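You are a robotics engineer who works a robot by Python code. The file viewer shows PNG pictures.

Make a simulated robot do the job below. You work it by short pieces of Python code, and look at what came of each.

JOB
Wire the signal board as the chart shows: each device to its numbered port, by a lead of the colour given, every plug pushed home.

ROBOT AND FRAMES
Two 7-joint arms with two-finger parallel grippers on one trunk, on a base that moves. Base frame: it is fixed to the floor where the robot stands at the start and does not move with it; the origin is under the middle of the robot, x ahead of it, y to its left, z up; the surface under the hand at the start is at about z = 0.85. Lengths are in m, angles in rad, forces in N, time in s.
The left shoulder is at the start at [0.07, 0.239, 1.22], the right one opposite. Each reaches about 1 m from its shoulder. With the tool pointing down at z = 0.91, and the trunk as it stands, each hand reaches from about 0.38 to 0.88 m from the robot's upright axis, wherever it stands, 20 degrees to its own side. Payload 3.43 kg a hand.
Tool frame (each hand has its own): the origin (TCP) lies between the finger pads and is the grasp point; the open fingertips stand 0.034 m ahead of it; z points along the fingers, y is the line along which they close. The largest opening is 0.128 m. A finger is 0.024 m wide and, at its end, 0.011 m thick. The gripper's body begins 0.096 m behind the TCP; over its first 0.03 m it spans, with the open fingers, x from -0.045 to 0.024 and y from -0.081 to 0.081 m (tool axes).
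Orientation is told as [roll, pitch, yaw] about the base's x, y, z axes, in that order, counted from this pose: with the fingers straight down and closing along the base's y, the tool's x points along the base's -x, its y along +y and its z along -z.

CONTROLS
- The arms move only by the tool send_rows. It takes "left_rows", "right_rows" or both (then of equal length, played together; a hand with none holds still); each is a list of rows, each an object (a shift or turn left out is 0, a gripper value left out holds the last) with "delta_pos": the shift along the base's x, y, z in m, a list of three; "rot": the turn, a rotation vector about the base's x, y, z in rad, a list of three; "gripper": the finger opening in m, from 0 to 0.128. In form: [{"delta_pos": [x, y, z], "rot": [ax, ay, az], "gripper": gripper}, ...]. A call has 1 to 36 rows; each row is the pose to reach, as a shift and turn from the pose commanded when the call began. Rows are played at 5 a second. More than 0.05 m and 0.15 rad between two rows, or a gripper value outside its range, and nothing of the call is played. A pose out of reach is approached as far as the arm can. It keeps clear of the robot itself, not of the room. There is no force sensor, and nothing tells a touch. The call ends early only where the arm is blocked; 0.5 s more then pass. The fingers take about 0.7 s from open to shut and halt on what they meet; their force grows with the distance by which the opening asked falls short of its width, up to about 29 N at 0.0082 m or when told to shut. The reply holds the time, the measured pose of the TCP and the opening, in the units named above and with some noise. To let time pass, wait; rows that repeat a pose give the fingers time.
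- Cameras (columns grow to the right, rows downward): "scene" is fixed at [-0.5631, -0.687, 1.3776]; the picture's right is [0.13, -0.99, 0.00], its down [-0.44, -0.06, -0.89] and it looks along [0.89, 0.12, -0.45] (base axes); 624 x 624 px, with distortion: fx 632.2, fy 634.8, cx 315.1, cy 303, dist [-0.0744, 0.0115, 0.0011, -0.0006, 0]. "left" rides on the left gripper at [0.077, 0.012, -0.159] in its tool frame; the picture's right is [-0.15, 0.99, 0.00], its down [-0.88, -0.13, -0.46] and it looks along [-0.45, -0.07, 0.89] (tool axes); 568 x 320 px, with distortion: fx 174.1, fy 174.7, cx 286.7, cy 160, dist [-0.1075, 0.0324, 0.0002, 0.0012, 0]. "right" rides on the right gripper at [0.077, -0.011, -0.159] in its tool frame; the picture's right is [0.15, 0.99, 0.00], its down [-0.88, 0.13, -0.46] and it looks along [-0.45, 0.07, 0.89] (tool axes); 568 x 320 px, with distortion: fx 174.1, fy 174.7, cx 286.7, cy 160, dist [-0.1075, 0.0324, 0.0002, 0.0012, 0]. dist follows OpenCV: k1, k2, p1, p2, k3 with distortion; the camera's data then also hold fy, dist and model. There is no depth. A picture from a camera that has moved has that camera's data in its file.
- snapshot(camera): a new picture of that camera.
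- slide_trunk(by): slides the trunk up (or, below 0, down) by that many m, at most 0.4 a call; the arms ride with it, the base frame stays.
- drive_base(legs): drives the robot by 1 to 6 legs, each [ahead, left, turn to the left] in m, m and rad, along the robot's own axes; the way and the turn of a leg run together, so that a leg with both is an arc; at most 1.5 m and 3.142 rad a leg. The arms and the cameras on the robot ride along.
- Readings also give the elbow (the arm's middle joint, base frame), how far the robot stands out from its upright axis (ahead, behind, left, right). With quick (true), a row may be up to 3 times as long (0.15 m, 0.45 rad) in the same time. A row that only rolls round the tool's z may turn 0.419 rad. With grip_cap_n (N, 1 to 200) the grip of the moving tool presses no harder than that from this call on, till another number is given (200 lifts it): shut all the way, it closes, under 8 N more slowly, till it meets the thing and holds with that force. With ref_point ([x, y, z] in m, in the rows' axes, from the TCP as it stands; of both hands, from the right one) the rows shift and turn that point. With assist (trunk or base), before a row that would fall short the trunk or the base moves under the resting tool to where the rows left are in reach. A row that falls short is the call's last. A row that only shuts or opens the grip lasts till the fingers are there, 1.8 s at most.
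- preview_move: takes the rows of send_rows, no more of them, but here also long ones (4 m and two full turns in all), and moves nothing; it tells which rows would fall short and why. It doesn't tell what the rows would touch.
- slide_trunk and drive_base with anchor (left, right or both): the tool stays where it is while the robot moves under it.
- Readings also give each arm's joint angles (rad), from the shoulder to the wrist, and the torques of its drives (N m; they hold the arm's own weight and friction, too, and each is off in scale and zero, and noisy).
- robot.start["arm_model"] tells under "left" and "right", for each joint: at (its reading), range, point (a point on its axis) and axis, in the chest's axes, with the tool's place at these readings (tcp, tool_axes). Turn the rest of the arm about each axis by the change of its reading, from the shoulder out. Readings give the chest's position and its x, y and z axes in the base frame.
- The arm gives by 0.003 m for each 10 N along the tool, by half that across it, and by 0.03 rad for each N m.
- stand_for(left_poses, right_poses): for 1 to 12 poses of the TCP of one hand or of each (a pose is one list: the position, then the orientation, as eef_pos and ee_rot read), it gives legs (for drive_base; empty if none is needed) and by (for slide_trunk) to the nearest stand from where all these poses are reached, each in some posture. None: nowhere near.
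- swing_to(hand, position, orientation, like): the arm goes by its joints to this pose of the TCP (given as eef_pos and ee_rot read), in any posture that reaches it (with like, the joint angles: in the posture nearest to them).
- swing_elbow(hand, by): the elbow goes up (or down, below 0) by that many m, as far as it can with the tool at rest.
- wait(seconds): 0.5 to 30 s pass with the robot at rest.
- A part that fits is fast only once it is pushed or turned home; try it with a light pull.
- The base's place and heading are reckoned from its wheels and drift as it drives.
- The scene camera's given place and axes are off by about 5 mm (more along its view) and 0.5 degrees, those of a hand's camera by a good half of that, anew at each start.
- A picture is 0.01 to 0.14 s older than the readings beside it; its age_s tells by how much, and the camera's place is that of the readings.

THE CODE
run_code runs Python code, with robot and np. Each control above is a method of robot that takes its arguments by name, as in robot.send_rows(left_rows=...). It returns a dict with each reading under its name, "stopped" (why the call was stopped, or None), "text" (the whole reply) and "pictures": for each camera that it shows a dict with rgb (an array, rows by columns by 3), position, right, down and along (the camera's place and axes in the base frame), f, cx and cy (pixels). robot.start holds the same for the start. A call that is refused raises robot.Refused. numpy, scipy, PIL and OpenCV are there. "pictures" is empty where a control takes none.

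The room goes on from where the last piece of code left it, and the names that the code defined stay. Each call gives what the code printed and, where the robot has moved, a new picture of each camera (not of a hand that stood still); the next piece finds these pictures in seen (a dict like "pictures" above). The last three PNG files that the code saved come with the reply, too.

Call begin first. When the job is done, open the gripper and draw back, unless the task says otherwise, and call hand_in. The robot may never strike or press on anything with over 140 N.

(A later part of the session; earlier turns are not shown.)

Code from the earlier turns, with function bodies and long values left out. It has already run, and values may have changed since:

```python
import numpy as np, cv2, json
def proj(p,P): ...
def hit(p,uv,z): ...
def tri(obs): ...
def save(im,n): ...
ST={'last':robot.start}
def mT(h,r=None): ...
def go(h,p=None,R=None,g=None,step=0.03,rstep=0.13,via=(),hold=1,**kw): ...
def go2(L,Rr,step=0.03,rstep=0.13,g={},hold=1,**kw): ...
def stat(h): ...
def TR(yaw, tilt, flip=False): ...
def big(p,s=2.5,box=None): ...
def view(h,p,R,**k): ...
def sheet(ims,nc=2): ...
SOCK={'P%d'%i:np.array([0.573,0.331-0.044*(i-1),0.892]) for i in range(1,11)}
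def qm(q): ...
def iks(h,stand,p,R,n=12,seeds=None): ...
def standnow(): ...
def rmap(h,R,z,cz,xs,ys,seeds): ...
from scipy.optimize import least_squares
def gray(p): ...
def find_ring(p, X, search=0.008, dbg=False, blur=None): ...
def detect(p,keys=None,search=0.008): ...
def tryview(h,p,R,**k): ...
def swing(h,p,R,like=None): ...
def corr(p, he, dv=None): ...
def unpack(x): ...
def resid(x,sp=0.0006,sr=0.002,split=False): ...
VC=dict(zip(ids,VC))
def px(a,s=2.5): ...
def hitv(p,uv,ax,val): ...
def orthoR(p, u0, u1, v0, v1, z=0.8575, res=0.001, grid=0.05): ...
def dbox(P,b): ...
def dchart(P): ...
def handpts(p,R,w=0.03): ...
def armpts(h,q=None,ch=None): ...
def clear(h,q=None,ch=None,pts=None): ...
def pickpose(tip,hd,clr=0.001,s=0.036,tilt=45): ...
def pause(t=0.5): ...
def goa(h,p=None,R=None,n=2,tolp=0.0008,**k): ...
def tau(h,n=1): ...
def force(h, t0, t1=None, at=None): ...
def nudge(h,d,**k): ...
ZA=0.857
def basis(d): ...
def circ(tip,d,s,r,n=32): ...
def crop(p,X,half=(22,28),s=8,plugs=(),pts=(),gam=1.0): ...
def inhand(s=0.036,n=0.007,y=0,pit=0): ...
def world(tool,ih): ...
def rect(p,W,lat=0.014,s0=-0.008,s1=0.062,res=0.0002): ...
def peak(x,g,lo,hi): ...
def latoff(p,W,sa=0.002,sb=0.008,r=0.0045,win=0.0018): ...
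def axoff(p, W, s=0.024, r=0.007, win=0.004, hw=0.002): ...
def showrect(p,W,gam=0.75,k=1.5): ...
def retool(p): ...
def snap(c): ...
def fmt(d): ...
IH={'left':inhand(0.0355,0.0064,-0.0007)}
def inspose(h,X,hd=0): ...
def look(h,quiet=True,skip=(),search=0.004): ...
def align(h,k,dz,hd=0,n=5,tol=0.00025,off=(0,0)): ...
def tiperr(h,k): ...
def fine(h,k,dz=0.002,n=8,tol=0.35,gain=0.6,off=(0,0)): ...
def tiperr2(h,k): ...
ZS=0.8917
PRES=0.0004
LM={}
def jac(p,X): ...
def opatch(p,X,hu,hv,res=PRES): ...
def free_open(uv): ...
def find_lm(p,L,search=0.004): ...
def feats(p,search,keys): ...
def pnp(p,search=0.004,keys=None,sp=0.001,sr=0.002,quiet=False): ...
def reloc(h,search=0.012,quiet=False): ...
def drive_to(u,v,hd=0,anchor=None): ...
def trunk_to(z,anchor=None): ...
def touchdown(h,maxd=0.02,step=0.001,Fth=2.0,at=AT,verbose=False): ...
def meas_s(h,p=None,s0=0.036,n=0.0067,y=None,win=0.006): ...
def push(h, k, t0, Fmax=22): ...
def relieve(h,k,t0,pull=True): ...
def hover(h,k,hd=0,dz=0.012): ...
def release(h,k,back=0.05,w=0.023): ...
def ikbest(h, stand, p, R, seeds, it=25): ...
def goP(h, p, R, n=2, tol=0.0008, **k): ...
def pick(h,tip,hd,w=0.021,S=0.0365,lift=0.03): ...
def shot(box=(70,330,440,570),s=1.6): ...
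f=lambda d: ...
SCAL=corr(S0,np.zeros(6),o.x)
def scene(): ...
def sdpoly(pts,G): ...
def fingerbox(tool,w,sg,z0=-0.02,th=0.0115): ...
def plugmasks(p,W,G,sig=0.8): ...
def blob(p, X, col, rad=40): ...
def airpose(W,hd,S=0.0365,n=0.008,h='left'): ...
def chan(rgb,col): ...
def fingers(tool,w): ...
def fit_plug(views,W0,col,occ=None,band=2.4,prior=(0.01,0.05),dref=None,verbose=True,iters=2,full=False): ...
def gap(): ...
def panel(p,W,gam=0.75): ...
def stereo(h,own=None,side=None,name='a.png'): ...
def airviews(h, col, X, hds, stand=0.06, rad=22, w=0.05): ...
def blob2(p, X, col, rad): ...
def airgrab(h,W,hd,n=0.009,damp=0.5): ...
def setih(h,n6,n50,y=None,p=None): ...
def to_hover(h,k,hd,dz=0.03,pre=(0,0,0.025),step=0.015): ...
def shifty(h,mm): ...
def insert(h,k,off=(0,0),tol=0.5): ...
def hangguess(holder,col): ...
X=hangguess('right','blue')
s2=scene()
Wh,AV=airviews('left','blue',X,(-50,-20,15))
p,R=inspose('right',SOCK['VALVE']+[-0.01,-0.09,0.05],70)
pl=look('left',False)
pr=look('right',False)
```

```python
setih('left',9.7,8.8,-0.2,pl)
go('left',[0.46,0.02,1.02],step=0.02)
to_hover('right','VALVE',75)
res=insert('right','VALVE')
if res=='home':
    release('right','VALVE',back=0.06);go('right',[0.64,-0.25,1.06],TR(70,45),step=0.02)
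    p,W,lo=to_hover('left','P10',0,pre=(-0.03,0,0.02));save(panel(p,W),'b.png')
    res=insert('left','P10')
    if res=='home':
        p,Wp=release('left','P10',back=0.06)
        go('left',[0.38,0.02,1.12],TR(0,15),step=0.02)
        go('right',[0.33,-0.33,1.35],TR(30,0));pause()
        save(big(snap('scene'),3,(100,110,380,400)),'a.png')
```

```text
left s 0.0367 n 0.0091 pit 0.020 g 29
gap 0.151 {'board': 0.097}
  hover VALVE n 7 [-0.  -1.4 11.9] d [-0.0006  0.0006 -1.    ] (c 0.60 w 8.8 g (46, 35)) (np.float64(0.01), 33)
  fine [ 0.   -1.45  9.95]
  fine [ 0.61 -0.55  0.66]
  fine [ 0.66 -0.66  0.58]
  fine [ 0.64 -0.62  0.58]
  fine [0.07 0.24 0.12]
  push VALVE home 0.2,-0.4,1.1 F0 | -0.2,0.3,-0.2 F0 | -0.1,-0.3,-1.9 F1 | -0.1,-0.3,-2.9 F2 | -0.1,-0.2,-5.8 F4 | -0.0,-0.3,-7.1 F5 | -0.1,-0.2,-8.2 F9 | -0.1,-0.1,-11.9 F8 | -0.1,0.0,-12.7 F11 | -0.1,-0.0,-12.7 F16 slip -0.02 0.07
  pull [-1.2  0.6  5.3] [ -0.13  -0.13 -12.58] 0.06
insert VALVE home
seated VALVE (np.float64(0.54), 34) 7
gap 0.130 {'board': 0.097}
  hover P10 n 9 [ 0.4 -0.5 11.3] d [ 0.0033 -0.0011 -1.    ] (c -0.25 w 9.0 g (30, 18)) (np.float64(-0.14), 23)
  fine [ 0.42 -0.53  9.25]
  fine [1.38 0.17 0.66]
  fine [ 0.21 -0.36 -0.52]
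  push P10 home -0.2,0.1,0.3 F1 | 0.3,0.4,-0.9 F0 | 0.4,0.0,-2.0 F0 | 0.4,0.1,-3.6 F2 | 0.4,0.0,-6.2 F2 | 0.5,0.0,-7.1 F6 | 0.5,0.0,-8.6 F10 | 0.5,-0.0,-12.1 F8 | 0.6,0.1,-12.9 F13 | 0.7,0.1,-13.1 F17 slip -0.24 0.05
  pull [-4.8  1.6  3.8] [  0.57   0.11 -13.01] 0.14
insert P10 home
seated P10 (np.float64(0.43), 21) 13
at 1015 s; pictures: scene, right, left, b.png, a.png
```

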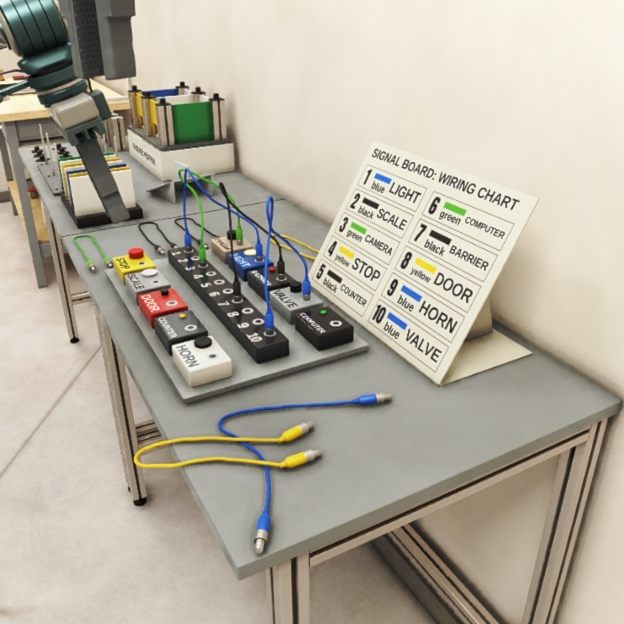

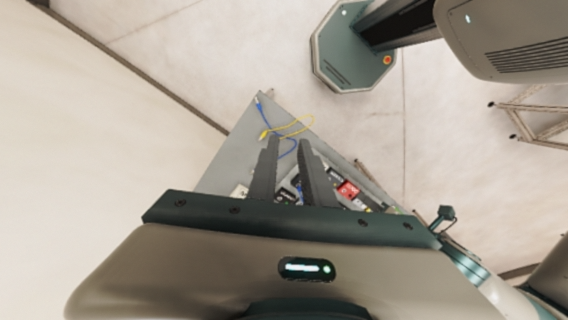

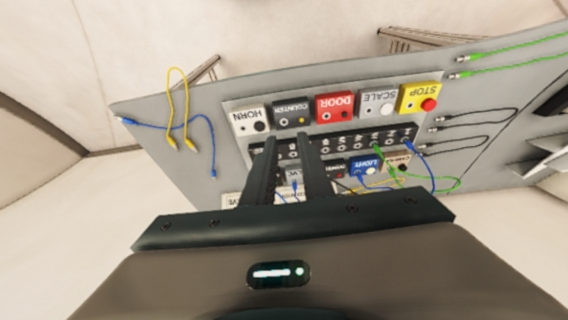

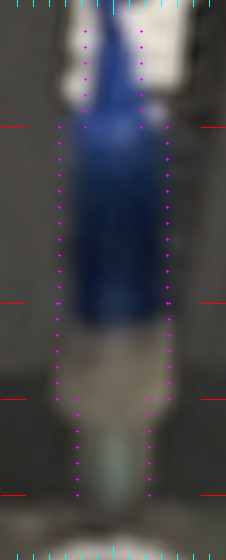

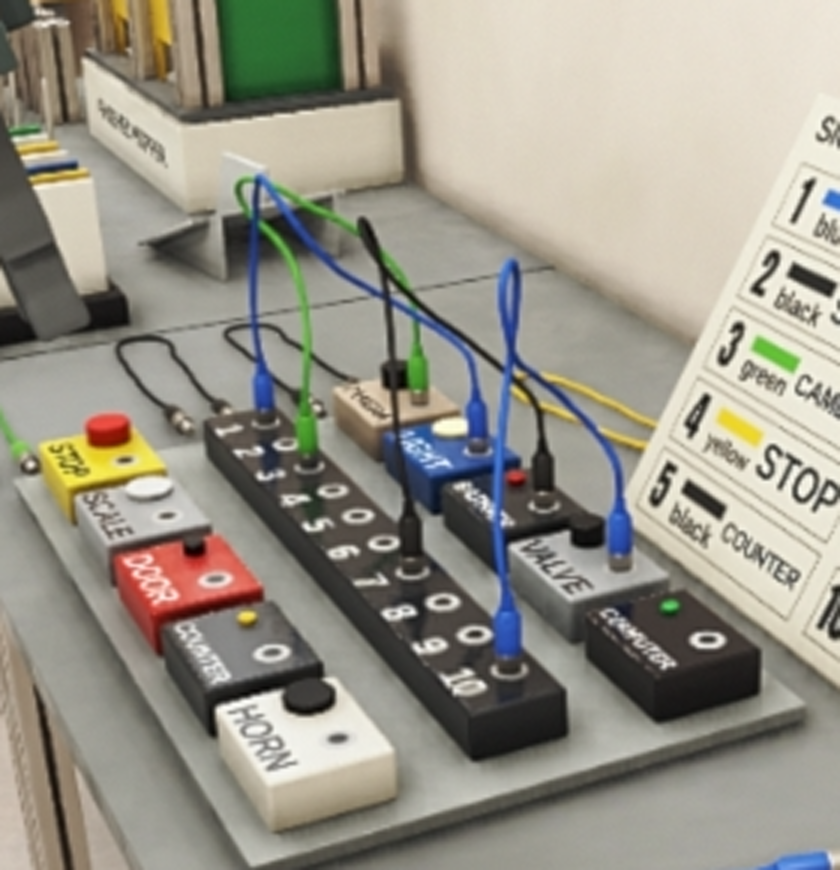

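```python
go('left',[0.30,0.15,1.18],TR(0,0))
trunk_to(1.30);drive_to(-0.14,0.17)
p,R=pickpose([0.413,0.412],-90)
go('left',p+[0,0,0.10],R,g=0.08,via=[(np.array([0.38,0.48,1.12]),TR(90,0))]);pause();stat('left');print(clear('left'));reloc('left');pl=look('left',False)
save(orthoR(pl,0.36,0.47,0.38,0.52,z=ZA,res=0.00022,grid=0.01),'a.png')
```

```text
stand [-0.1401  0.171   0.8223  1.2959]  
left p [0.4139 0.464  0.9838] z [-0.0019 -0.7096 -0.7046] x [-0.0038 -0.7045  0.7096] w 0.0802 err [0.9 0.4 0.3] [-0.004 -0.001 -0.004] q [1.274, 1.131, -1.567, 1.717, -0.955, 0.983, -1.318] elb [0.1244 0.7845 1.2403]
{}
pnp left 16 med 0.39 dv [-0.1  1.2 -0.8 -1.2  5.1  0.6]
pnp left 16 med 0.41 dv [-0.1  1.2  0.  -0.   0.   0.6]
at 1027 s; pictures: scene, right, left, a.png
```

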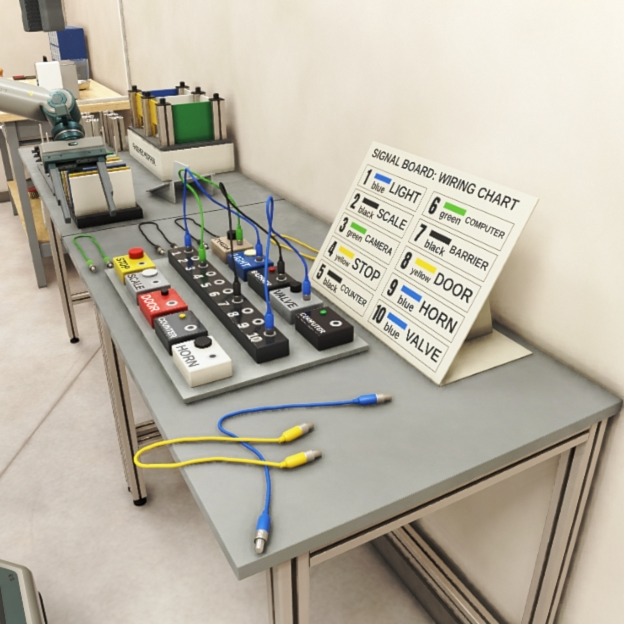

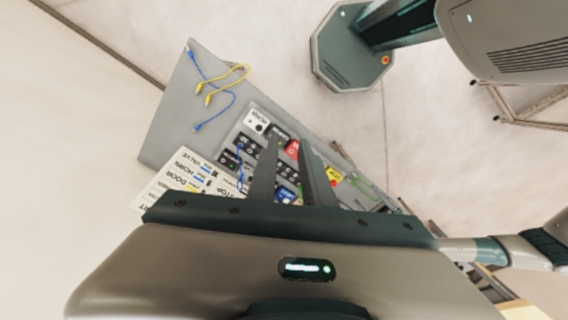

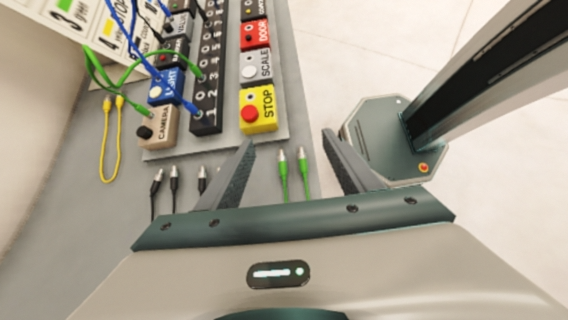

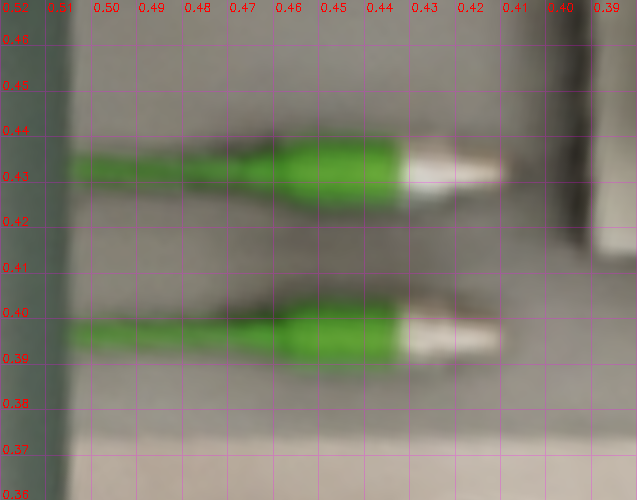

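```python
p,R=pickpose([0.3955,0.410],-91);go('left',p+[0,0,0.05],R,g=0.022,step=0.02);print(clear('left'))
b,c=pick('left',[0.3955,0.410],-91,w=0.022)
ims=[];bx=(0,20,260,330)
go('left',[0.42,0.48,1.08],TR(-90,20,True),step=0.015,rstep=0.08);shot(bx,1.6)
go('left',[0.43,0.47,1.24],TR(-90,10,True),step=0.012,rstep=0.08);shot(bx,1.6)
go('left',[0.43,0.47,1.38],TR(90,0),step=0.008,rstep=0.08);shot(bx,1.6)
stat('left');print(meas_s('left',n=0.007));save(np.hstack(ims),'a.png')
```

```text
{'rack': 0.09}
  before: z 0.8527 s 0.0362 g 58 [-0.   1.3  0.9]
  touch z 0.8505 [-0.8  1.3 -1.9]
  picked width 0.0125 0.0125 s [ 0.037 71.   ] [ 0.037 74.   ]
left p [0.4321 0.4686 1.3798] z [ 0.    -0.002 -1.   ] x [ 0.0018 -1.      0.002 ] w 0.0125 err [ 2.1 -1.4 -0.2] [-0.002 -0.     0.002] q [2.271, 0.738, -1.789, 1.546, -1.063, 1.838, -0.759] elb [0.1825 0.6841 1.514 ]
(np.float64(0.036489999999999995), 63)
at 1057 s; pictures: scene, left, a.png
```

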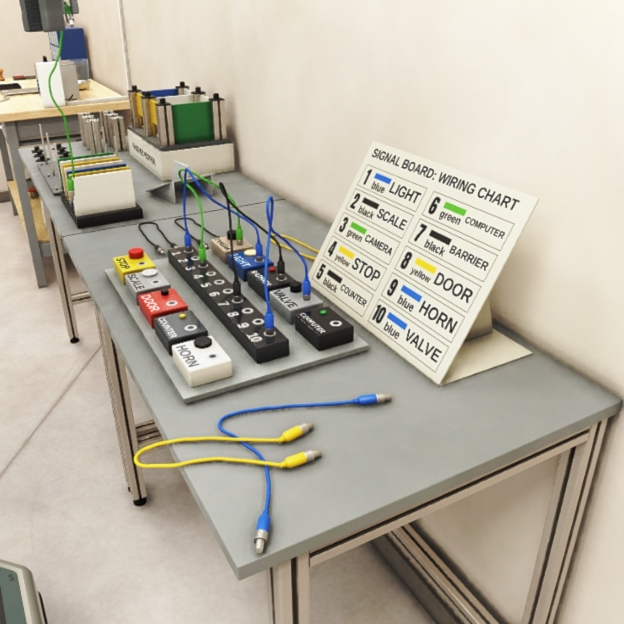

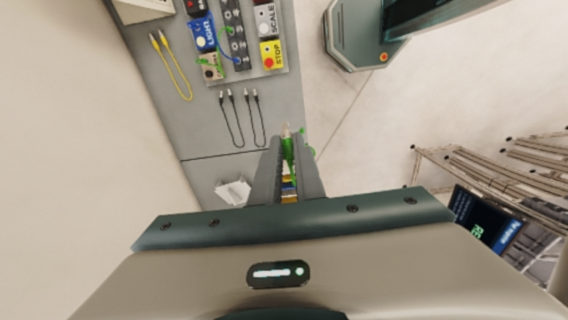

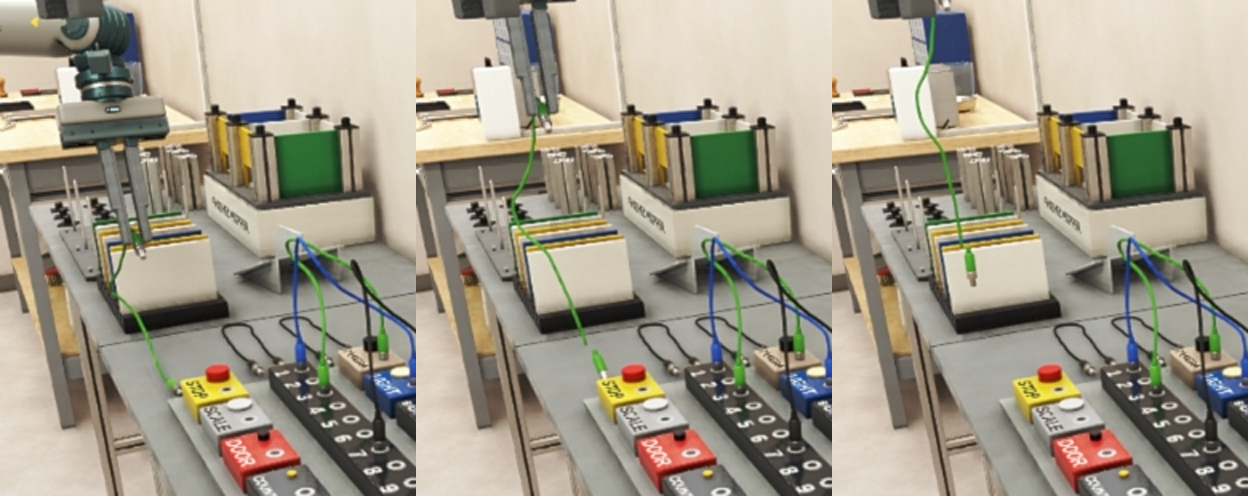

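```python
drive_to(-0.28,0.33,anchor='left')
go('left',[0.22,0.27,1.40],TR(0,15),step=0.01,rstep=0.07,via=[(np.array([0.33,0.40,1.40]),TR(60,0))])
drive_to(-0.42,0.33,anchor='left');pause(3);stat('left');stat('right')
X=hangguess('left','green')
go('right',[0.2,0.05,1.15],TR(50,30));pause()
pl=snap('left');pr=snap('right');X2,e=tri([(pl,blob(pl,X,'green',14)),(pr,blob(pr,X,'green',25))]);print(X,X2,e)
save(np.hstack([crop(x,X2,half=(40,40),s=4) for x in(pl,pr)]),'a.png')
```

```text
stand [-0.2817  0.3234  0.9493  1.2999]  
stand [-0.4132  0.3322  0.892   1.3019]  
left p [0.2229 0.2725 1.4005] z [ 0.258   0.0009 -0.9661] x [-0.9661 -0.0034 -0.258 ] w 0.0125 err [0.1 0.  0. ] [0. 0. 0.] q [2.126, 0.047, -1.517, 1.19, -1.321, 1.733, -1.981] elb [0.0158 0.5643 1.529 ]
right p [0.0532 0.1237 1.3729] z [-0.0004 -0.0014 -1.    ] x [-0.864  -0.5034  0.001 ] w 0.0233 err [ 0.1  0.  -0.1] [0. 0. 0.] q [2.417, 0.735, -1.81, 1.92, 2.26, -1.695, 0.639] elb [-0.1046 -0.1704  1.5507]
[0.2979 0.2727 1.0245] [0.3379 0.2569 0.982 ] [[-1.3, 5.9], [6.5, -2.2]]
at 1086 s; pictures: scene, right, left, a.png
```

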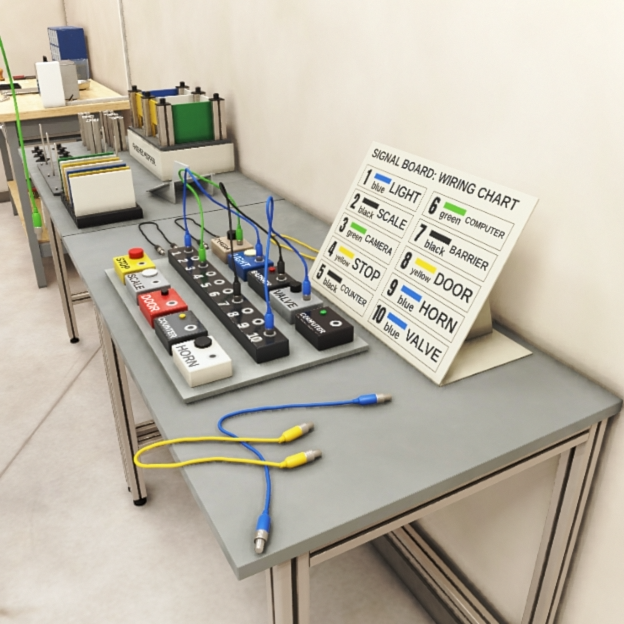

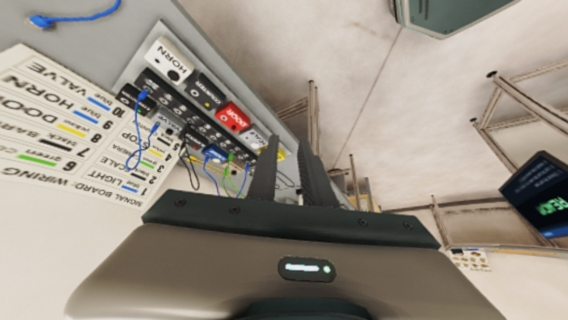

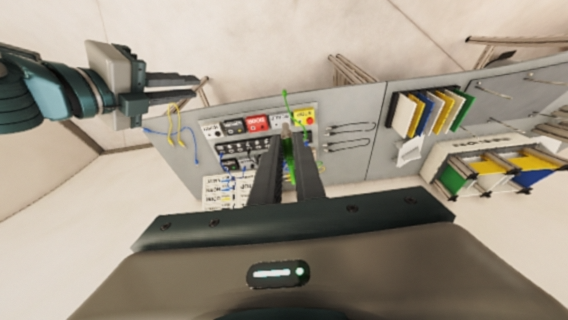

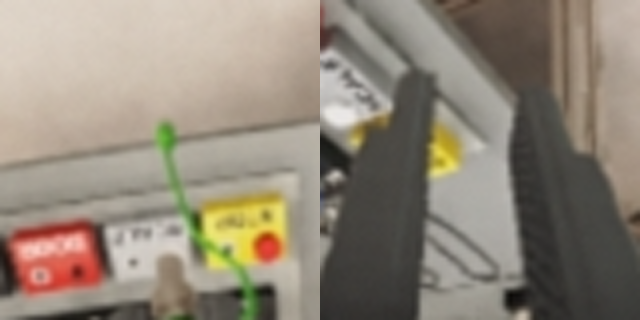

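```python
def hangfix(holder,col):
    X=hangguess(holder,col);p=snap(holder);return hit(p,blob(p,X,col,14),X[2])
X=hangfix('left','green');print(X)
Wh,AV=airviews('right','green',X,(10,45,80));stat('right')
save(np.hstack([crop(x,Wh[0]-0.025*Wh[1],half=(22,32),s=6,plugs=[Wh]) for x in AV]),'a.png')
```

```text
[0.3028 0.2654 1.0244]
  tri [0.3007 0.2651 1.0268] [[-0.0, -0.1], [-0.0, 0.1]] 0
  tri [0.3009 0.2651 1.0262] [[-0.0, -0.4], [-0.1, -0.3], [-0.1, 0.6]] 0
  fit tip [0.2997 0.2655 0.9903] d [-0.0431 -0.0102 -0.999 ] rms 5.6
right p [0.2864 0.183  1.0644] z [ 0.1187  0.6954 -0.7088] x [-0.1243 -0.6978 -0.7054] w 0.0503 err [ 0.6  1.1 -0.4] [-0.002  0.004  0.002] q [1.58, 0.785, -1.758, 1.527, 2.201, -0.819, -0.939] elb [-0.012  -0.1815  1.2955]
at 1095 s; pictures: scene, right, a.png
```

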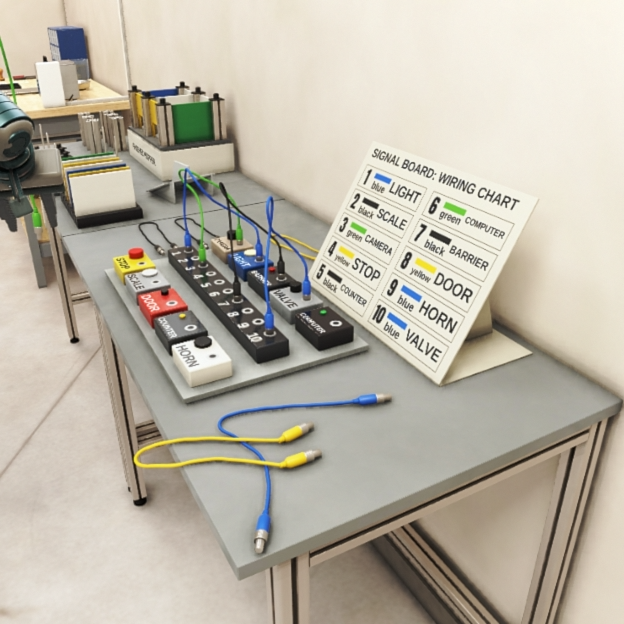

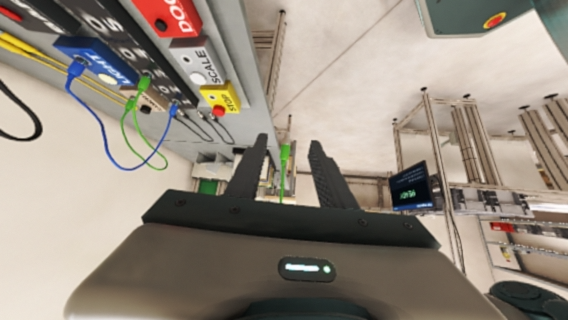

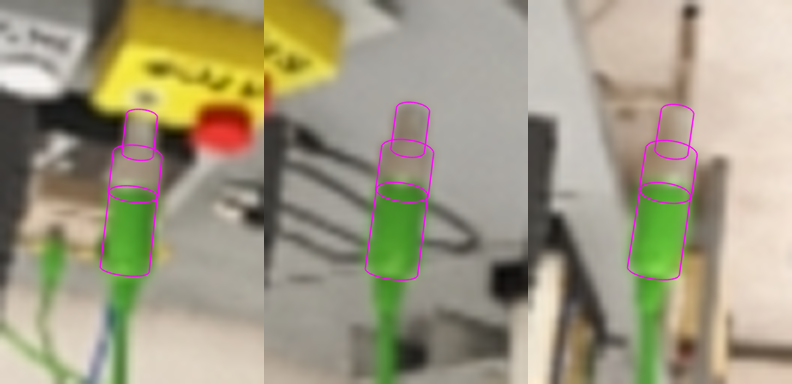

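```python
_look=look
def look(h,quiet=True,skip=(),search=0.004):
    if ST.get('nopnp'):
        p=snap(h);p['det']={};p['dv']=np.zeros(6);return p
    return _look(h,quiet,skip,search)
ST['nopnp']=True
a,b=airgrab('right',Wh,70)
ST['nopnp']=False
go('right',[0.31,0.17,1.13],TR(70,45),step=0.02)
go2([(np.array([0.22,0.30,1.28]),TR(0,35))],[(np.array([0.33,0.14,1.15]),TR(70,45))],step=0.02,rstep=0.09);print(gap())
go('left',[0.23,0.29,1.14],TR(0,45),step=0.02,rstep=0.09);pause();print(gap());stat('left');stat('right')
drive_to(-0.42,-0.1);drive_to(-0.2,-0.14);trunk_to(1.27,anchor='both');print(mT('left')[0],mT('right')[0])
```

```text
before s 0.0356 g 51
  width 0.0127 s 0.0366 g 46
0.14528541625815777
0.07872442723645914
left p [0.2295 0.2889 1.141 ] z [ 0.7026 -0.0038 -0.7116] x [-0.7116  0.0039 -0.7026] w 0.0125 err [-0.5 -1.1  1. ] [ 0.     0.006 -0.005] q [1.859, 0.159, -1.868, 1.941, -2.176, 1.417, -1.255] elb [0.0637 0.6145 1.4125]
right p [0.3297 0.1409 1.1505] z [ 0.239   0.6637 -0.7088] x [-0.2392 -0.6672 -0.7054] w 0.0127 err [-0.3  0.9  0.5] [-0.002  0.     0.004] q [1.709, 0.81, -1.749, 1.454, 2.194, -0.878, -0.785] elb [-0.0195 -0.1912  1.3404]
stand [-0.4209 -0.0982 -0.1393  1.3025]  
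stand [-0.2053 -0.1395 -0.1966  1.3007]  
[ 0.4377 -0.1914  1.1403] [ 0.5356 -0.3409  1.1501]
at 1118 s; pictures: scene, right, left
```

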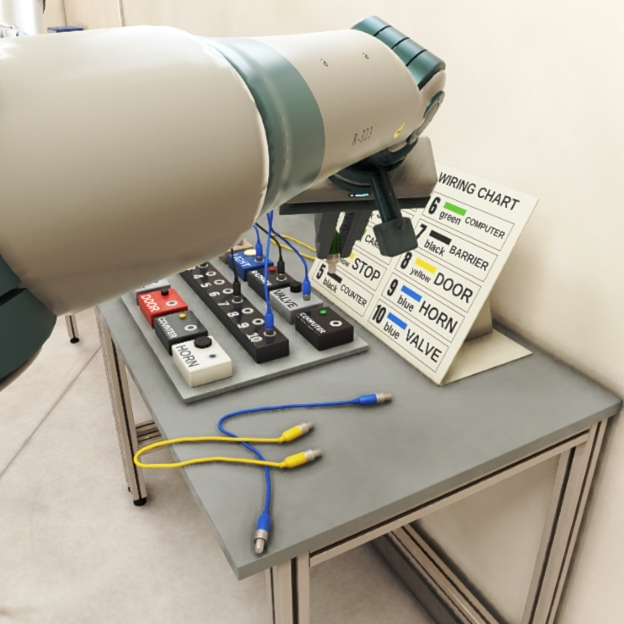

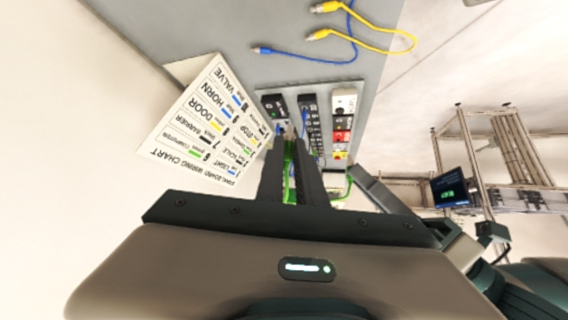

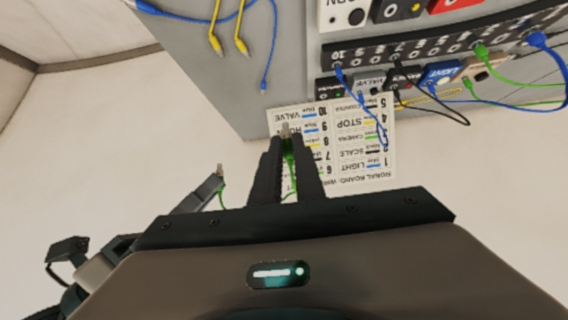

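```python
go2([(np.array([0.44,-0.09,1.06]),TR(0,45))],[(np.array([0.56,-0.22,1.07]),TR(70,45))],step=0.02)
drive_to(-0.18,-0.03,anchor='both');reloc('left',0.016);reloc('left',0.005)
go2([(np.array([0.46,-0.07,1.0]),TR(0,45))],[(np.array([0.585,-0.185,1.0]),TR(70,45))],step=0.02);pause();print(gap(),clear('left'),clear('right'))
pl=look('left',False);pr=look('right',False)
save(np.hstack([stereo('left',pl,pr),stereo('right',pr,pl)]),'b.png')
```

```text
stand [-0.1823 -0.0275 -0.1393  1.2837]  
pnp left 16 med 0.33 dv [-0.4 -0.6  4.1 -1.4  3.7  0.1]
pnp left 16 med 0.33 dv [-0.3 -0.6  0.   0.   0.   0.1]
0.0740415381304335 {} {}
pnp left 16 med 0.35 dv [-1.1 -0.9 -2.3 -0.2  0.5  0. ]
pnp: only 1
  left in left pin (c -0.55 w 8.9 g (67, 25)) boot (c -0.26 w 6.8 g (76, 45)) ax (np.float64(0.33), 48) a(tool y,n) [ 1.   -0.06]
  left in right pin (c 0.44 w 9.0 g (13, 39)) boot (c -0.01 w 8.7 g (36, 21)) ax (np.float64(-0.1), 38) a(tool y,n) [-0.2   0.98]
  right in right pin (c -0.88 w 10.1 g (26, 46)) boot (c -0.25 w 8.5 g (13, 12)) ax (np.float64(-0.04), 37) a(tool y,n) [1.   0.08]
  right in left pin (c -1.13 w 6.8 g (14, 48)) boot (c 0.70 w 4.8 g (18, 64)) ax (np.float64(-3.8), 9) a(tool y,n) [ 0.02 -1.  ]
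at 1126 s; pictures: scene, right, left, b.png
```

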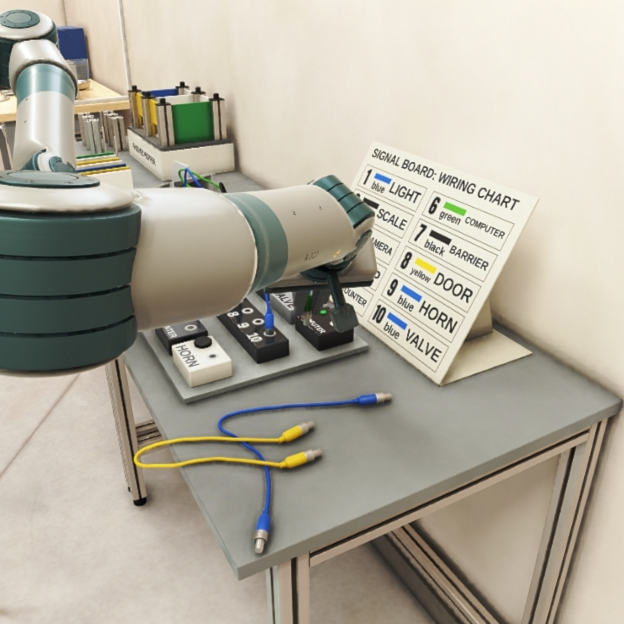

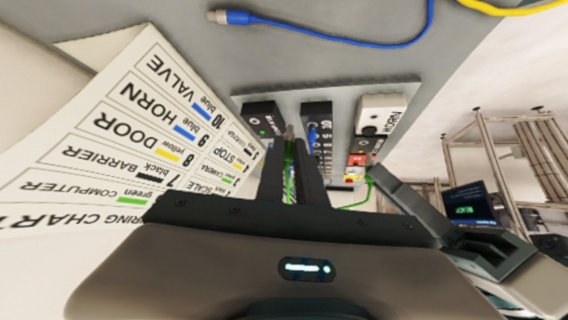

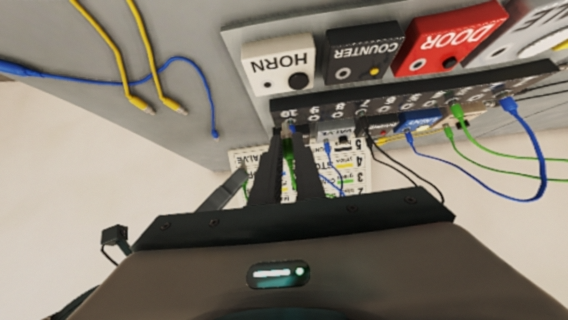

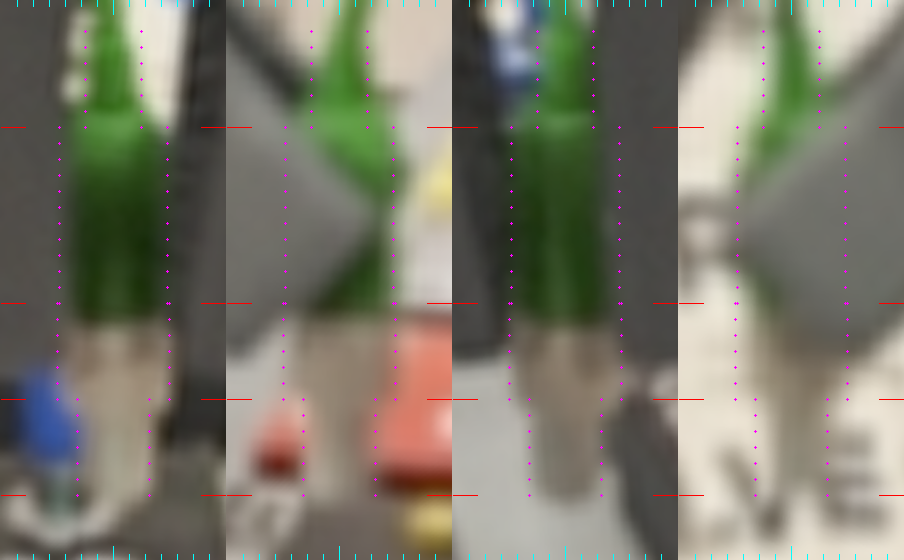

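```python
EX,EY=np.array([1.,0,0]),np.array([0,1.,0])
def jac(p,X,e1=EX,e2=EY): return np.stack([(proj(p,X+1e-3*e)-proj(p,X-1e-3*e))/2e-3 for e in(e1,e2)],1)
def opatch(p,X,hu,hv,res=PRES,e1=EX,e2=EY):
    a=np.arange(-int(round(hu/res)),int(round(hu/res))+1)*res;b=np.arange(-int(round(hv/res)),int(round(hv/res))+1)*res
    A,B=np.meshgrid(a,b,indexing='ij');uv=proj(p,X+A[...,None]*e1+B[...,None]*e2).astype(np.float32)
    return cv2.remap(gray(p),uv[...,0],uv[...,1],cv2.INTER_CUBIC,borderMode=cv2.BORDER_REPLICATE),uv
def find_lm(p,L,search=0.004):
    X=L['X'];uv0=proj(p,X);H,W=p['rgb'].shape[:2];e1,e2=L.get('e',(EX,EY));res=L.get('res',PRES)
    if not(8<uv0[0]<W-8 and 6<uv0[1]<H-6): return None
    if p['cam']!='scene' and uv0[1]>205 and 120<uv0[0]<460: return None
    A=jac(p,X,e1,e2);sv=np.linalg.svd(A)[1]*1e-3
    if sv[1]<L.get('minsv',0.3): return None
    m=int(np.ceil(search/res));hu,hv=[((n-1)//2-10+m)*res for n in L['ref'].shape]
    pat,uv=opatch(p,X,hu,hv,res,e1,e2);u_=uv[m:-m,m:-m]
    if u_[...,1].min()<0 or u_[...,0].min()<0 or u_[...,0].max()>W-1 or u_[...,1].max()>H-1: return None
    Ai=np.linalg.inv(A)/res;C=0.8**2*Ai@Ai.T-np.eye(2)*(0.8/L['sv']*1e-3/res)**2*0.8
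    w,U=np.linalg.eigh(C);C=U@np.diag(np.maximum(w,0.1))@U.T;g=np.arange(-9,10);G=np.stack(np.meshgrid(g,g,indexing='ij'),-1)
    ker=np.exp(-0.5*np.einsum('...i,ij,...j',G,np.linalg.inv(C),G));ker/=ker.sum()
    tm=cv2.filter2D(L['ref'],-1,ker.astype(np.float32),borderType=cv2.BORDER_REPLICATE)[10:-10,10:-10]
    s=cv2.matchTemplate(pat,tm,cv2.TM_CCOEFF_NORMED);i,j=np.unravel_index(np.argmax(s),s.shape)
    if i in(0,s.shape[0]-1) or j in(0,s.shape[1]-1): return None
    gr=np.array([s[i+1,j]-s[i-1,j],s[i,j+1]-s[i,j-1]])/2;xy=(s[i+1,j+1]+s[i-1,j-1]-s[i+1,j-1]-s[i-1,j+1])/4
    Hs=np.array([[s[i+1,j]-2*s[i,j]+s[i-1,j],xy],[xy,s[i,j+1]-2*s[i,j]+s[i,j-1]]])
    if np.linalg.det(Hs)<=0: return None
    d=(np.array([i-(s.shape[0]-1)/2,j-(s.shape[1]-1)/2])-np.linalg.solve(Hs,gr))*res
    return dict(uv=proj(p,X+d[0]*e1+d[1]*e2),sc=float(s[i,j]),d=d,sv=sv)
# chart plane from the calibrated scene camera
SC0=dict(SCAL);SC0['cam']='scene'
c0=hit(SC0,px((1100,960)),0.8505);c1=hitv(SC0,px((1346,497)),1,c0[1]);c2=hit(SC0,px((765,700)),0.8505);print(c0,c1,c2)
E1=(c1-c0)/np.linalg.norm(c1-c0);E2=np.array([0.003,1,0]);E2-=E1*(E2@E1);E2/=np.linalg.norm(E2)
def freemask(uv):
    x,y=uv[...,0],uv[...,1];return bool(np.all((x>2)&(x<565)&(y>2)&(y<317)&((y<122)|((x>240)&(x<337)&(y<195))|((x<122)&(y<300))|((x>465)&(y<250))|((y<175)&((x<165)|(x>420))))))
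CL={};RES2=0.0008
for a_ in (0.035,0.08,0.125,0.17,0.215):
    for b_ in (0.05,0.11,0.175,0.255,0.32,0.385):
        X=c0+a_*E1+b_*E2;cand=[]
        for i,p in list(VC.items())+[('s',SC0)]:
            im,uv=opatch(p,X,0.028,0.034,RES2,E1,E2)
            if i=='s' or freemask(uv[8:-8,8:-8]): cand.append((np.linalg.svd(jac(p,X,E1,E2))[1][1]*1e-3,i,im))
        cand.sort(key=lambda t:-t[0]);sv,i,im=cand[0]
        CL['c%d_%d'%(a_*1e3,b_*1e3)]=dict(X=X,e=(E1,E2),res=RES2,minsv=0.25,sv=sv,src=i,ref=((im-im.mean())/im.std()).astype(np.float32))
save(sheet([np.repeat(np.clip(L['ref']*45+150,0,255).astype(np.uint8)[::-1,::-1,None],3,2) for L in list(CL.values())[::-1]],6),'a.png')
for k,L in CL.items():
    obs=[]
    for i,p in VC.items():
        o=find_lm(p,L,0.008)
        if o and o['sc']>0.9: obs.append((p,o['uv']))
    L['n']=len(obs)
    if len(obs)<4: print(k,'few',len(obs));continue
    f=lambda X:np.r_[np.concatenate([(proj(p,X)-uv)/0.15 for p,uv in obs]),(X-L['X'])/0.005]
    o=least_squares(f,L['X'],loss='soft_l1',x_scale=1e-3);L['X3']=o.x;L['rms']=o.fun[:-3].std()*0.15
    print(k,L['src'],round(L['sv'],2),len(obs),np.round((o.x-L['X'])*1e3,1),'%.2f'%L['rms'],end=' | ')
```

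```text
[ 0.7626 -0.2639  0.8505] [ 0.9123 -0.2639  1.1118] [0.764  0.161  0.8505]
c35_50 few 0
c35_110 25 0.57 12 [-5.8  3.7  4.3] 0.19 | c35_175 25 0.52 10 [-6.1  2.8  4.4] 0.12 | c35_255 18 0.5 13 [-5.7  3.8  5.7] 0.12 | c35_320 18 0.49 16 [-5.9  2.7  5.9] 0.16 | c35_385 28 0.46 16 [-7.3 -1.4  3.4] 0.08 | c80_50 few 0
c80_110 few 0
c80_175 25 0.55 9 [-6.4  2.8  3.5] 0.15 | c80_255 18 0.58 11 [-6.   3.7  4.7] 0.10 | c80_320 18 0.55 14 [-6.1  2.5  4.7] 0.13 | c80_385 19 0.52 16 [-5.6  1.9  5.7] 0.11 | c125_50 few 0
c125_110 few 0
c125_175 25 0.58 4 [-6.6  2.8  2.8] 0.10 | c125_255 19 0.5 8 [-5.9  4.6  4.7] 0.11 | c125_320 18 0.62 10 [-6.4  2.4  3.8] 0.13 | c125_385 19 0.59 12 [-5.9  1.9  4.8] 0.14 | c170_50 12 0.53 5 [-6.   3.7  2. ] 0.17 | c170_110 few 0
c170_175 few 2
c170_255 few 3
c170_320 31 0.71 5 [-6.3 -0.4  3.7] 0.15 | c170_385 19 0.68 6 [-6.2  1.8  4. ] 0.21 | c215_50 few 0
c215_110 12 0.55 4 [-6.1  2.9  1.3] 0.24 | c215_175 few 0
c215_255 few 0
c215_320 few 0
c215_385 few 0
at 1126 s; pictures: a.png
```

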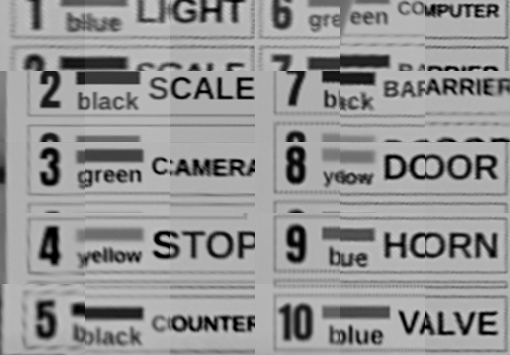

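```python
NC=np.cross(E1,E2);good=[L for L in CL.values() if 'X3' in L]
A_=np.array([[1,(L['X3']-c0)@E1,(L['X3']-c0)@E2] for L in good]);co=np.linalg.lstsq(A_,np.array([(L['X3']-c0)@NC for L in good]),rcond=None)[0];print(co)
c0=c0+co[0]*NC;E1=E1+co[1]*NC;E1/=np.linalg.norm(E1);E2=E2+co[2]*NC;E2-=E1*(E2@E1);E2/=np.linalg.norm(E2)
CL={};VX=dict(VC);VX['pl']=pl
for a_ in (0.035,0.08,0.125,0.17,0.215):
    for b_ in (0.05,0.11,0.175,0.255,0.32,0.385):
        X=c0+a_*E1+b_*E2;cand=[]
        for i,p in list(VC.items())+[('s',SC0)]:
            im,uv=opatch(p,X,0.028,0.034,RES2,E1,E2)
            if i=='s' or freemask(uv[8:-8,8:-8]): cand.append((np.linalg.svd(jac(p,X,E1,E2))[1][1]*1e-3,i,im))
        cand.sort(key=lambda t:-t[0]);sv,i,im=cand[0]
        CL['c%d_%d'%(a_*1e3,b_*1e3)]=dict(X=X,e=(E1,E2),res=RES2,minsv=0.25,sv=sv,src=i,ref=((im-im.mean())/im.std()).astype(np.float32))
for k,L in CL.items():
    obs=[]
    for i,p in VX.items():
        o=find_lm(p,L,0.005)
        if o and o['sc']>0.9: obs.append((p,o['uv']))
    if len(obs)<4: print(k,'few',len(obs),end=' | ');continue
    f=lambda X:np.r_[np.concatenate([(proj(p,X)-uv)/0.15 for p,uv in obs]),(X-L['X'])/0.001]
    o=least_squares(f,L['X'],loss='soft_l1',x_scale=1e-3);L['X3']=o.x;L['rms']=o.fun[:-3].std()*0.15
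    print(k,len(obs),np.round((o.x-L['X'])*1e3,1),'%.2f'%L['rms'],end=' | ')
    if L['rms']<0.2: LM[k]=L
def feats(p,search,keys):
    det=detect(p,keys,search) if keys else {}
    X=[SOCK[k] for k in det];U=[d['uv'] for d in det.values()];Sg=[0.07]*len(det)
    for k,L in LM.items():
        o=find_lm(p,L,search+(0.001 if 'e' in L else 0))
        if o and o['sc']>0.92: X.append(L['X3']);U.append(o['uv']);Sg.append(0.2 if 'e' in L else 0.12);det[k]=o
    return det,np.array(X),np.array(U),np.array(Sg)
print();pl=look('left',False);pr=look('right',False);print(list(pr['det']))
save(np.hstack([stereo('left',pl,pr),stereo('right',pr,pl)]),'b.png')
```

```text
[ 0.0071 -0.0062  0.0032]
c35_50 13 [-0.6 -1.4  0.4] 0.26 | c35_110 14 [-0.2 -0.   0.2] 0.20 | c35_175 11 [-0.2 -0.1  0.2] 0.13 | c35_255 12 [-0.3 -0.2 -0.1] 0.10 | c35_320 14 [-0.  -0.2 -0.2] 0.13 | c35_385 17 [ 0.   0.6 -0.1] 0.08 | c80_50 10 [-0.5 -1.7  0.3] 0.27 | c80_110 8 [-0.2 -1.7  0.1] 0.18 | c80_175 9 [-0.4  0.1  0.1] 0.12 | c80_255 11 [-0.1  0.2  0.2] 0.10 | c80_320 13 [-0.1 -0.3 -0.2] 0.10 | c80_385 17 [ 0.2 -0.2 -0. ] 0.11 | c125_50 11 [-0.6 -2.   0.3] 0.26 | c125_110 8 [-0.6 -1.9  0.3] 0.20 | c125_175 6 [-0.6  0.1  0.2] 0.16 | c125_255 8 [-0.2  0.2  0.3] 0.11 | c125_320 10 [-0.2 -0.3 -0.2] 0.13 | c125_385 13 [ 0.1 -0.1  0. ] 0.14 | c170_50 5 [-0.1 -0.2 -0. ] 0.17 | c170_110 4 [ 0.1 -0.1 -0. ] 0.19 | c170_175 few 3 | c170_255 few 3 | c170_320 5 [-0.4 -0.  -0.2] 0.16 | c170_385 7 [ 0.1 -0.1  0.2] 0.25 | c215_50 few 3 | c215_110 4 [ 0.  -0.1 -0.1] 0.27 | c215_175 few 1 | c215_255 few 2 | c215_320 few 1 | c215_385 few 0 | 
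pnp left 18 med 0.31 dv [-1.  -0.9 -2.2 -0.2  0.5  0. ]
pnp right 11 med 0.57 dv [ 2.4  1.3 -0.2 -0.3 -0.5 -0.1]
['HORN0', 'c35_110', 'c35_175', 'c35_255', 'c80_110', 'c80_175', 'c80_255', 'c125_175', 'c125_255', 'c170_50', 'c170_110']
  left in left pin (c -0.57 w 8.9 g (65, 24)) boot (c -0.26 w 6.7 g (74, 44)) ax (np.float64(0.31), 47) a(tool y,n) [ 1.   -0.06]
  left in right pin (c 0.87 w 8.8 g (13, 45)) boot (c 0.36 w 8.7 g (37, 22)) ax (np.float64(0.22), 42) a(tool y,n) [-0.2   0.98]
  right in right pin (c -0.91 w 10.1 g (28, 53)) boot (c -0.19 w 8.4 g (14, 13)) ax (np.float64(-0.06), 40) a(tool y,n) [1.   0.08]
  right in left pin (c -1.15 w 7.6 g (14, 52)) boot (c 1.24 w 4.8 g (18, 62)) ax (np.float64(-7.92), 9) a(tool y,n) [ 0.02 -1.  ]
at 1126 s; pictures: b.png
```

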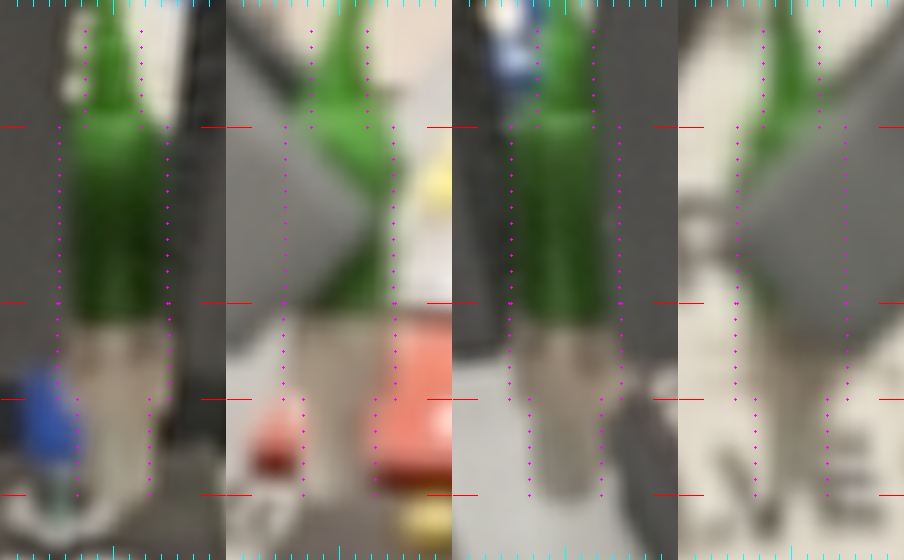

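```python
setih('left',7.5,7.0,-0.6,pl);setih('right',10.2,8.7,-0.4,pr)
go2([(np.array([0.46,-0.06,1.15]),TR(0,45))],[(np.array([0.60,-0.19,1.15]),TR(70,45))],step=0.02)
go2([(np.array([0.49,0.04,1.16]),TR(0,45))],[(np.array([0.68,-0.13,1.10]),TR(70,45))],step=0.015);print(gap(),clear('right'))
go2([(np.array([0.48,0.03,1.10]),TR(0,45))],[(np.array([0.675,-0.12,1.0]),TR(70,45))],step=0.012);print(gap(),clear('right'))
p,W,lo=to_hover('right','COMPUTER',70,pre=(0,0,0.005));print(list(p['det']))
save(stereo('right'),'b.png')
```

```text
left s 0.0366 n 0.0072 pit 0.011 g 47
right s 0.0367 n 0.0092 pit 0.034 g 42
0.1701764215799628 {}
0.1733945085558328 {}
gap 0.185 {}
  hover COMPUTER n 12 [ 0.6 -0.2 11. ] d [-0.0003  0.0003 -1.    ] (c 0.15 w 9.9 g (14, 9)) (np.float64(0.18), 29)
['HORN', 'd10', 'HORN1', 'c35_110', 'c35_175', 'c35_255', 'c80_110', 'c80_175', 'c80_255', 'c125_175', 'c125_255', 'c170_110']
pnp right 13 med 0.55 dv [ 2.7 -0.6 -2.6 -0.9  0.1 -0.3]
pnp left 24 med 0.29 dv [ 0.4 -1.3 -2.1 -1.8 -0.7 -0.2]
  right in right pin (c -0.04 w 9.7 g (12, 8)) boot (c 1.16 w 5.4 g (12, 55)) ax (np.float64(0.07), 26) a(tool y,n) [1.   0.07]
  right in left pin (c 0.60 w 11.2 g (24, 9)) boot (c -0.50 w 8.6 g (7, 33)) ax (np.float64(2.97), 5) a(tool y,n) [ 0.01 -1.  ]
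at 1137 s; pictures: scene, right, left, b.png
```

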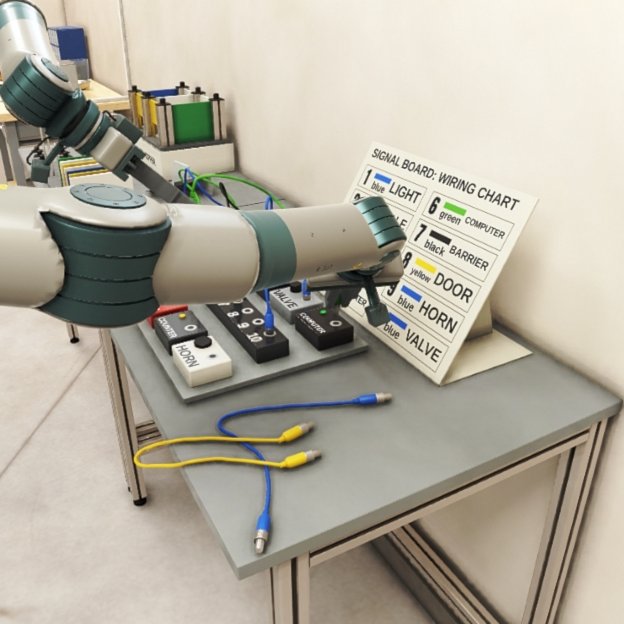

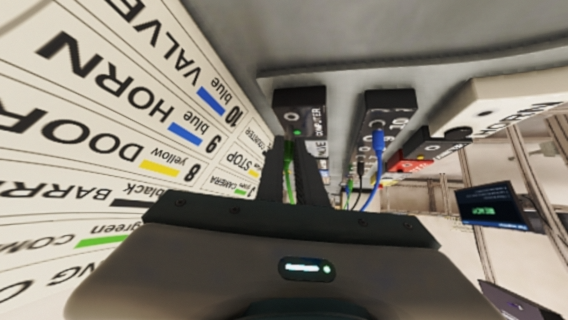

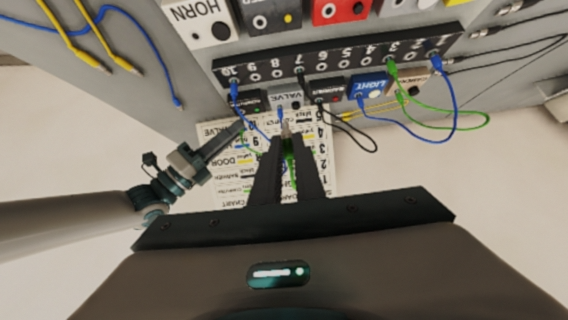

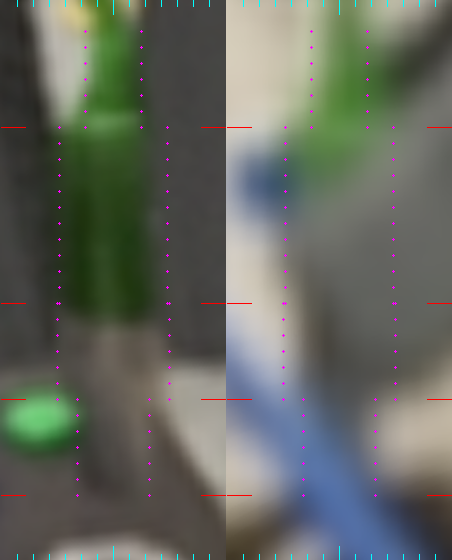

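```python
def ringcheck(p,k):
    d=find_ring(p,SOCK[k],0.004)
    if d is None: return None
    e=(hit(p,d['uv'],ZS)-SOCK[k])[:2]*1e3;print('  ring',k,'px',np.round(d['uv']-proj(p,SOCK[k]),2),'mm',np.round(e,2),'sc %.2f rms %.1f con %.0f'%(d['sc'],d['rms'],d['con']));return e
e=ringcheck(p,'COMPUTER')
if e is not None and np.hypot(*e)<0.9:
    res=insert('right','COMPUTER',off=tuple(e*0.6))
```

```text
ring COMPUTER px [-0.48 -0.37] mm [ 0.43 -0.92] sc 0.95 rms 8.1 con 164
at 1137 s; pictures: none, as the robot has not moved
```

```python
res=insert('right','COMPUTER',off=(0.4,-0.6))
if res=='home':
    release('right','COMPUTER',back=0.06);go('right',[0.64,-0.27,1.06],TR(70,45),step=0.02)
    go('right',[0.33,-0.33,1.35],TR(30,0));pause()
    save(big(snap('scene'),3,(100,110,380,400)),'a.png')
```

```text
fine [0.17 0.44 8.98]
  fine [0.47 0.   2.01]
  fine [-0.53  0.24  0.18]
  fine [-0.49  0.34  0.27]
  fine [ 0.66 -0.18 -0.55]
  fine [ 0.    0.36 -0.26]
  push COMPUTER home 0.3,-0.5,-0.2 F1 | 0.4,-0.6,-2.0 F0 | 0.6,-0.8,-2.8 F0 | 0.7,-0.3,-5.0 F3 | 0.7,-0.3,-7.0 F3 | 0.8,-0.3,-8.2 F6 | 0.8,-0.3,-9.4 F10 | 0.8,-0.2,-13.6 F8 | 0.8,-0.2,-13.7 F13 | 0.9,-0.2,-13.7 F16 slip 0.07 0.13
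  pull [ 1.5 -0.7  4.5] [  0.79  -0.32 -13.66] -0.09
insert COMPUTER home
seated COMPUTER (np.float64(-2.38), 31) 11
at 1174 s; pictures: scene, right, a.png
```

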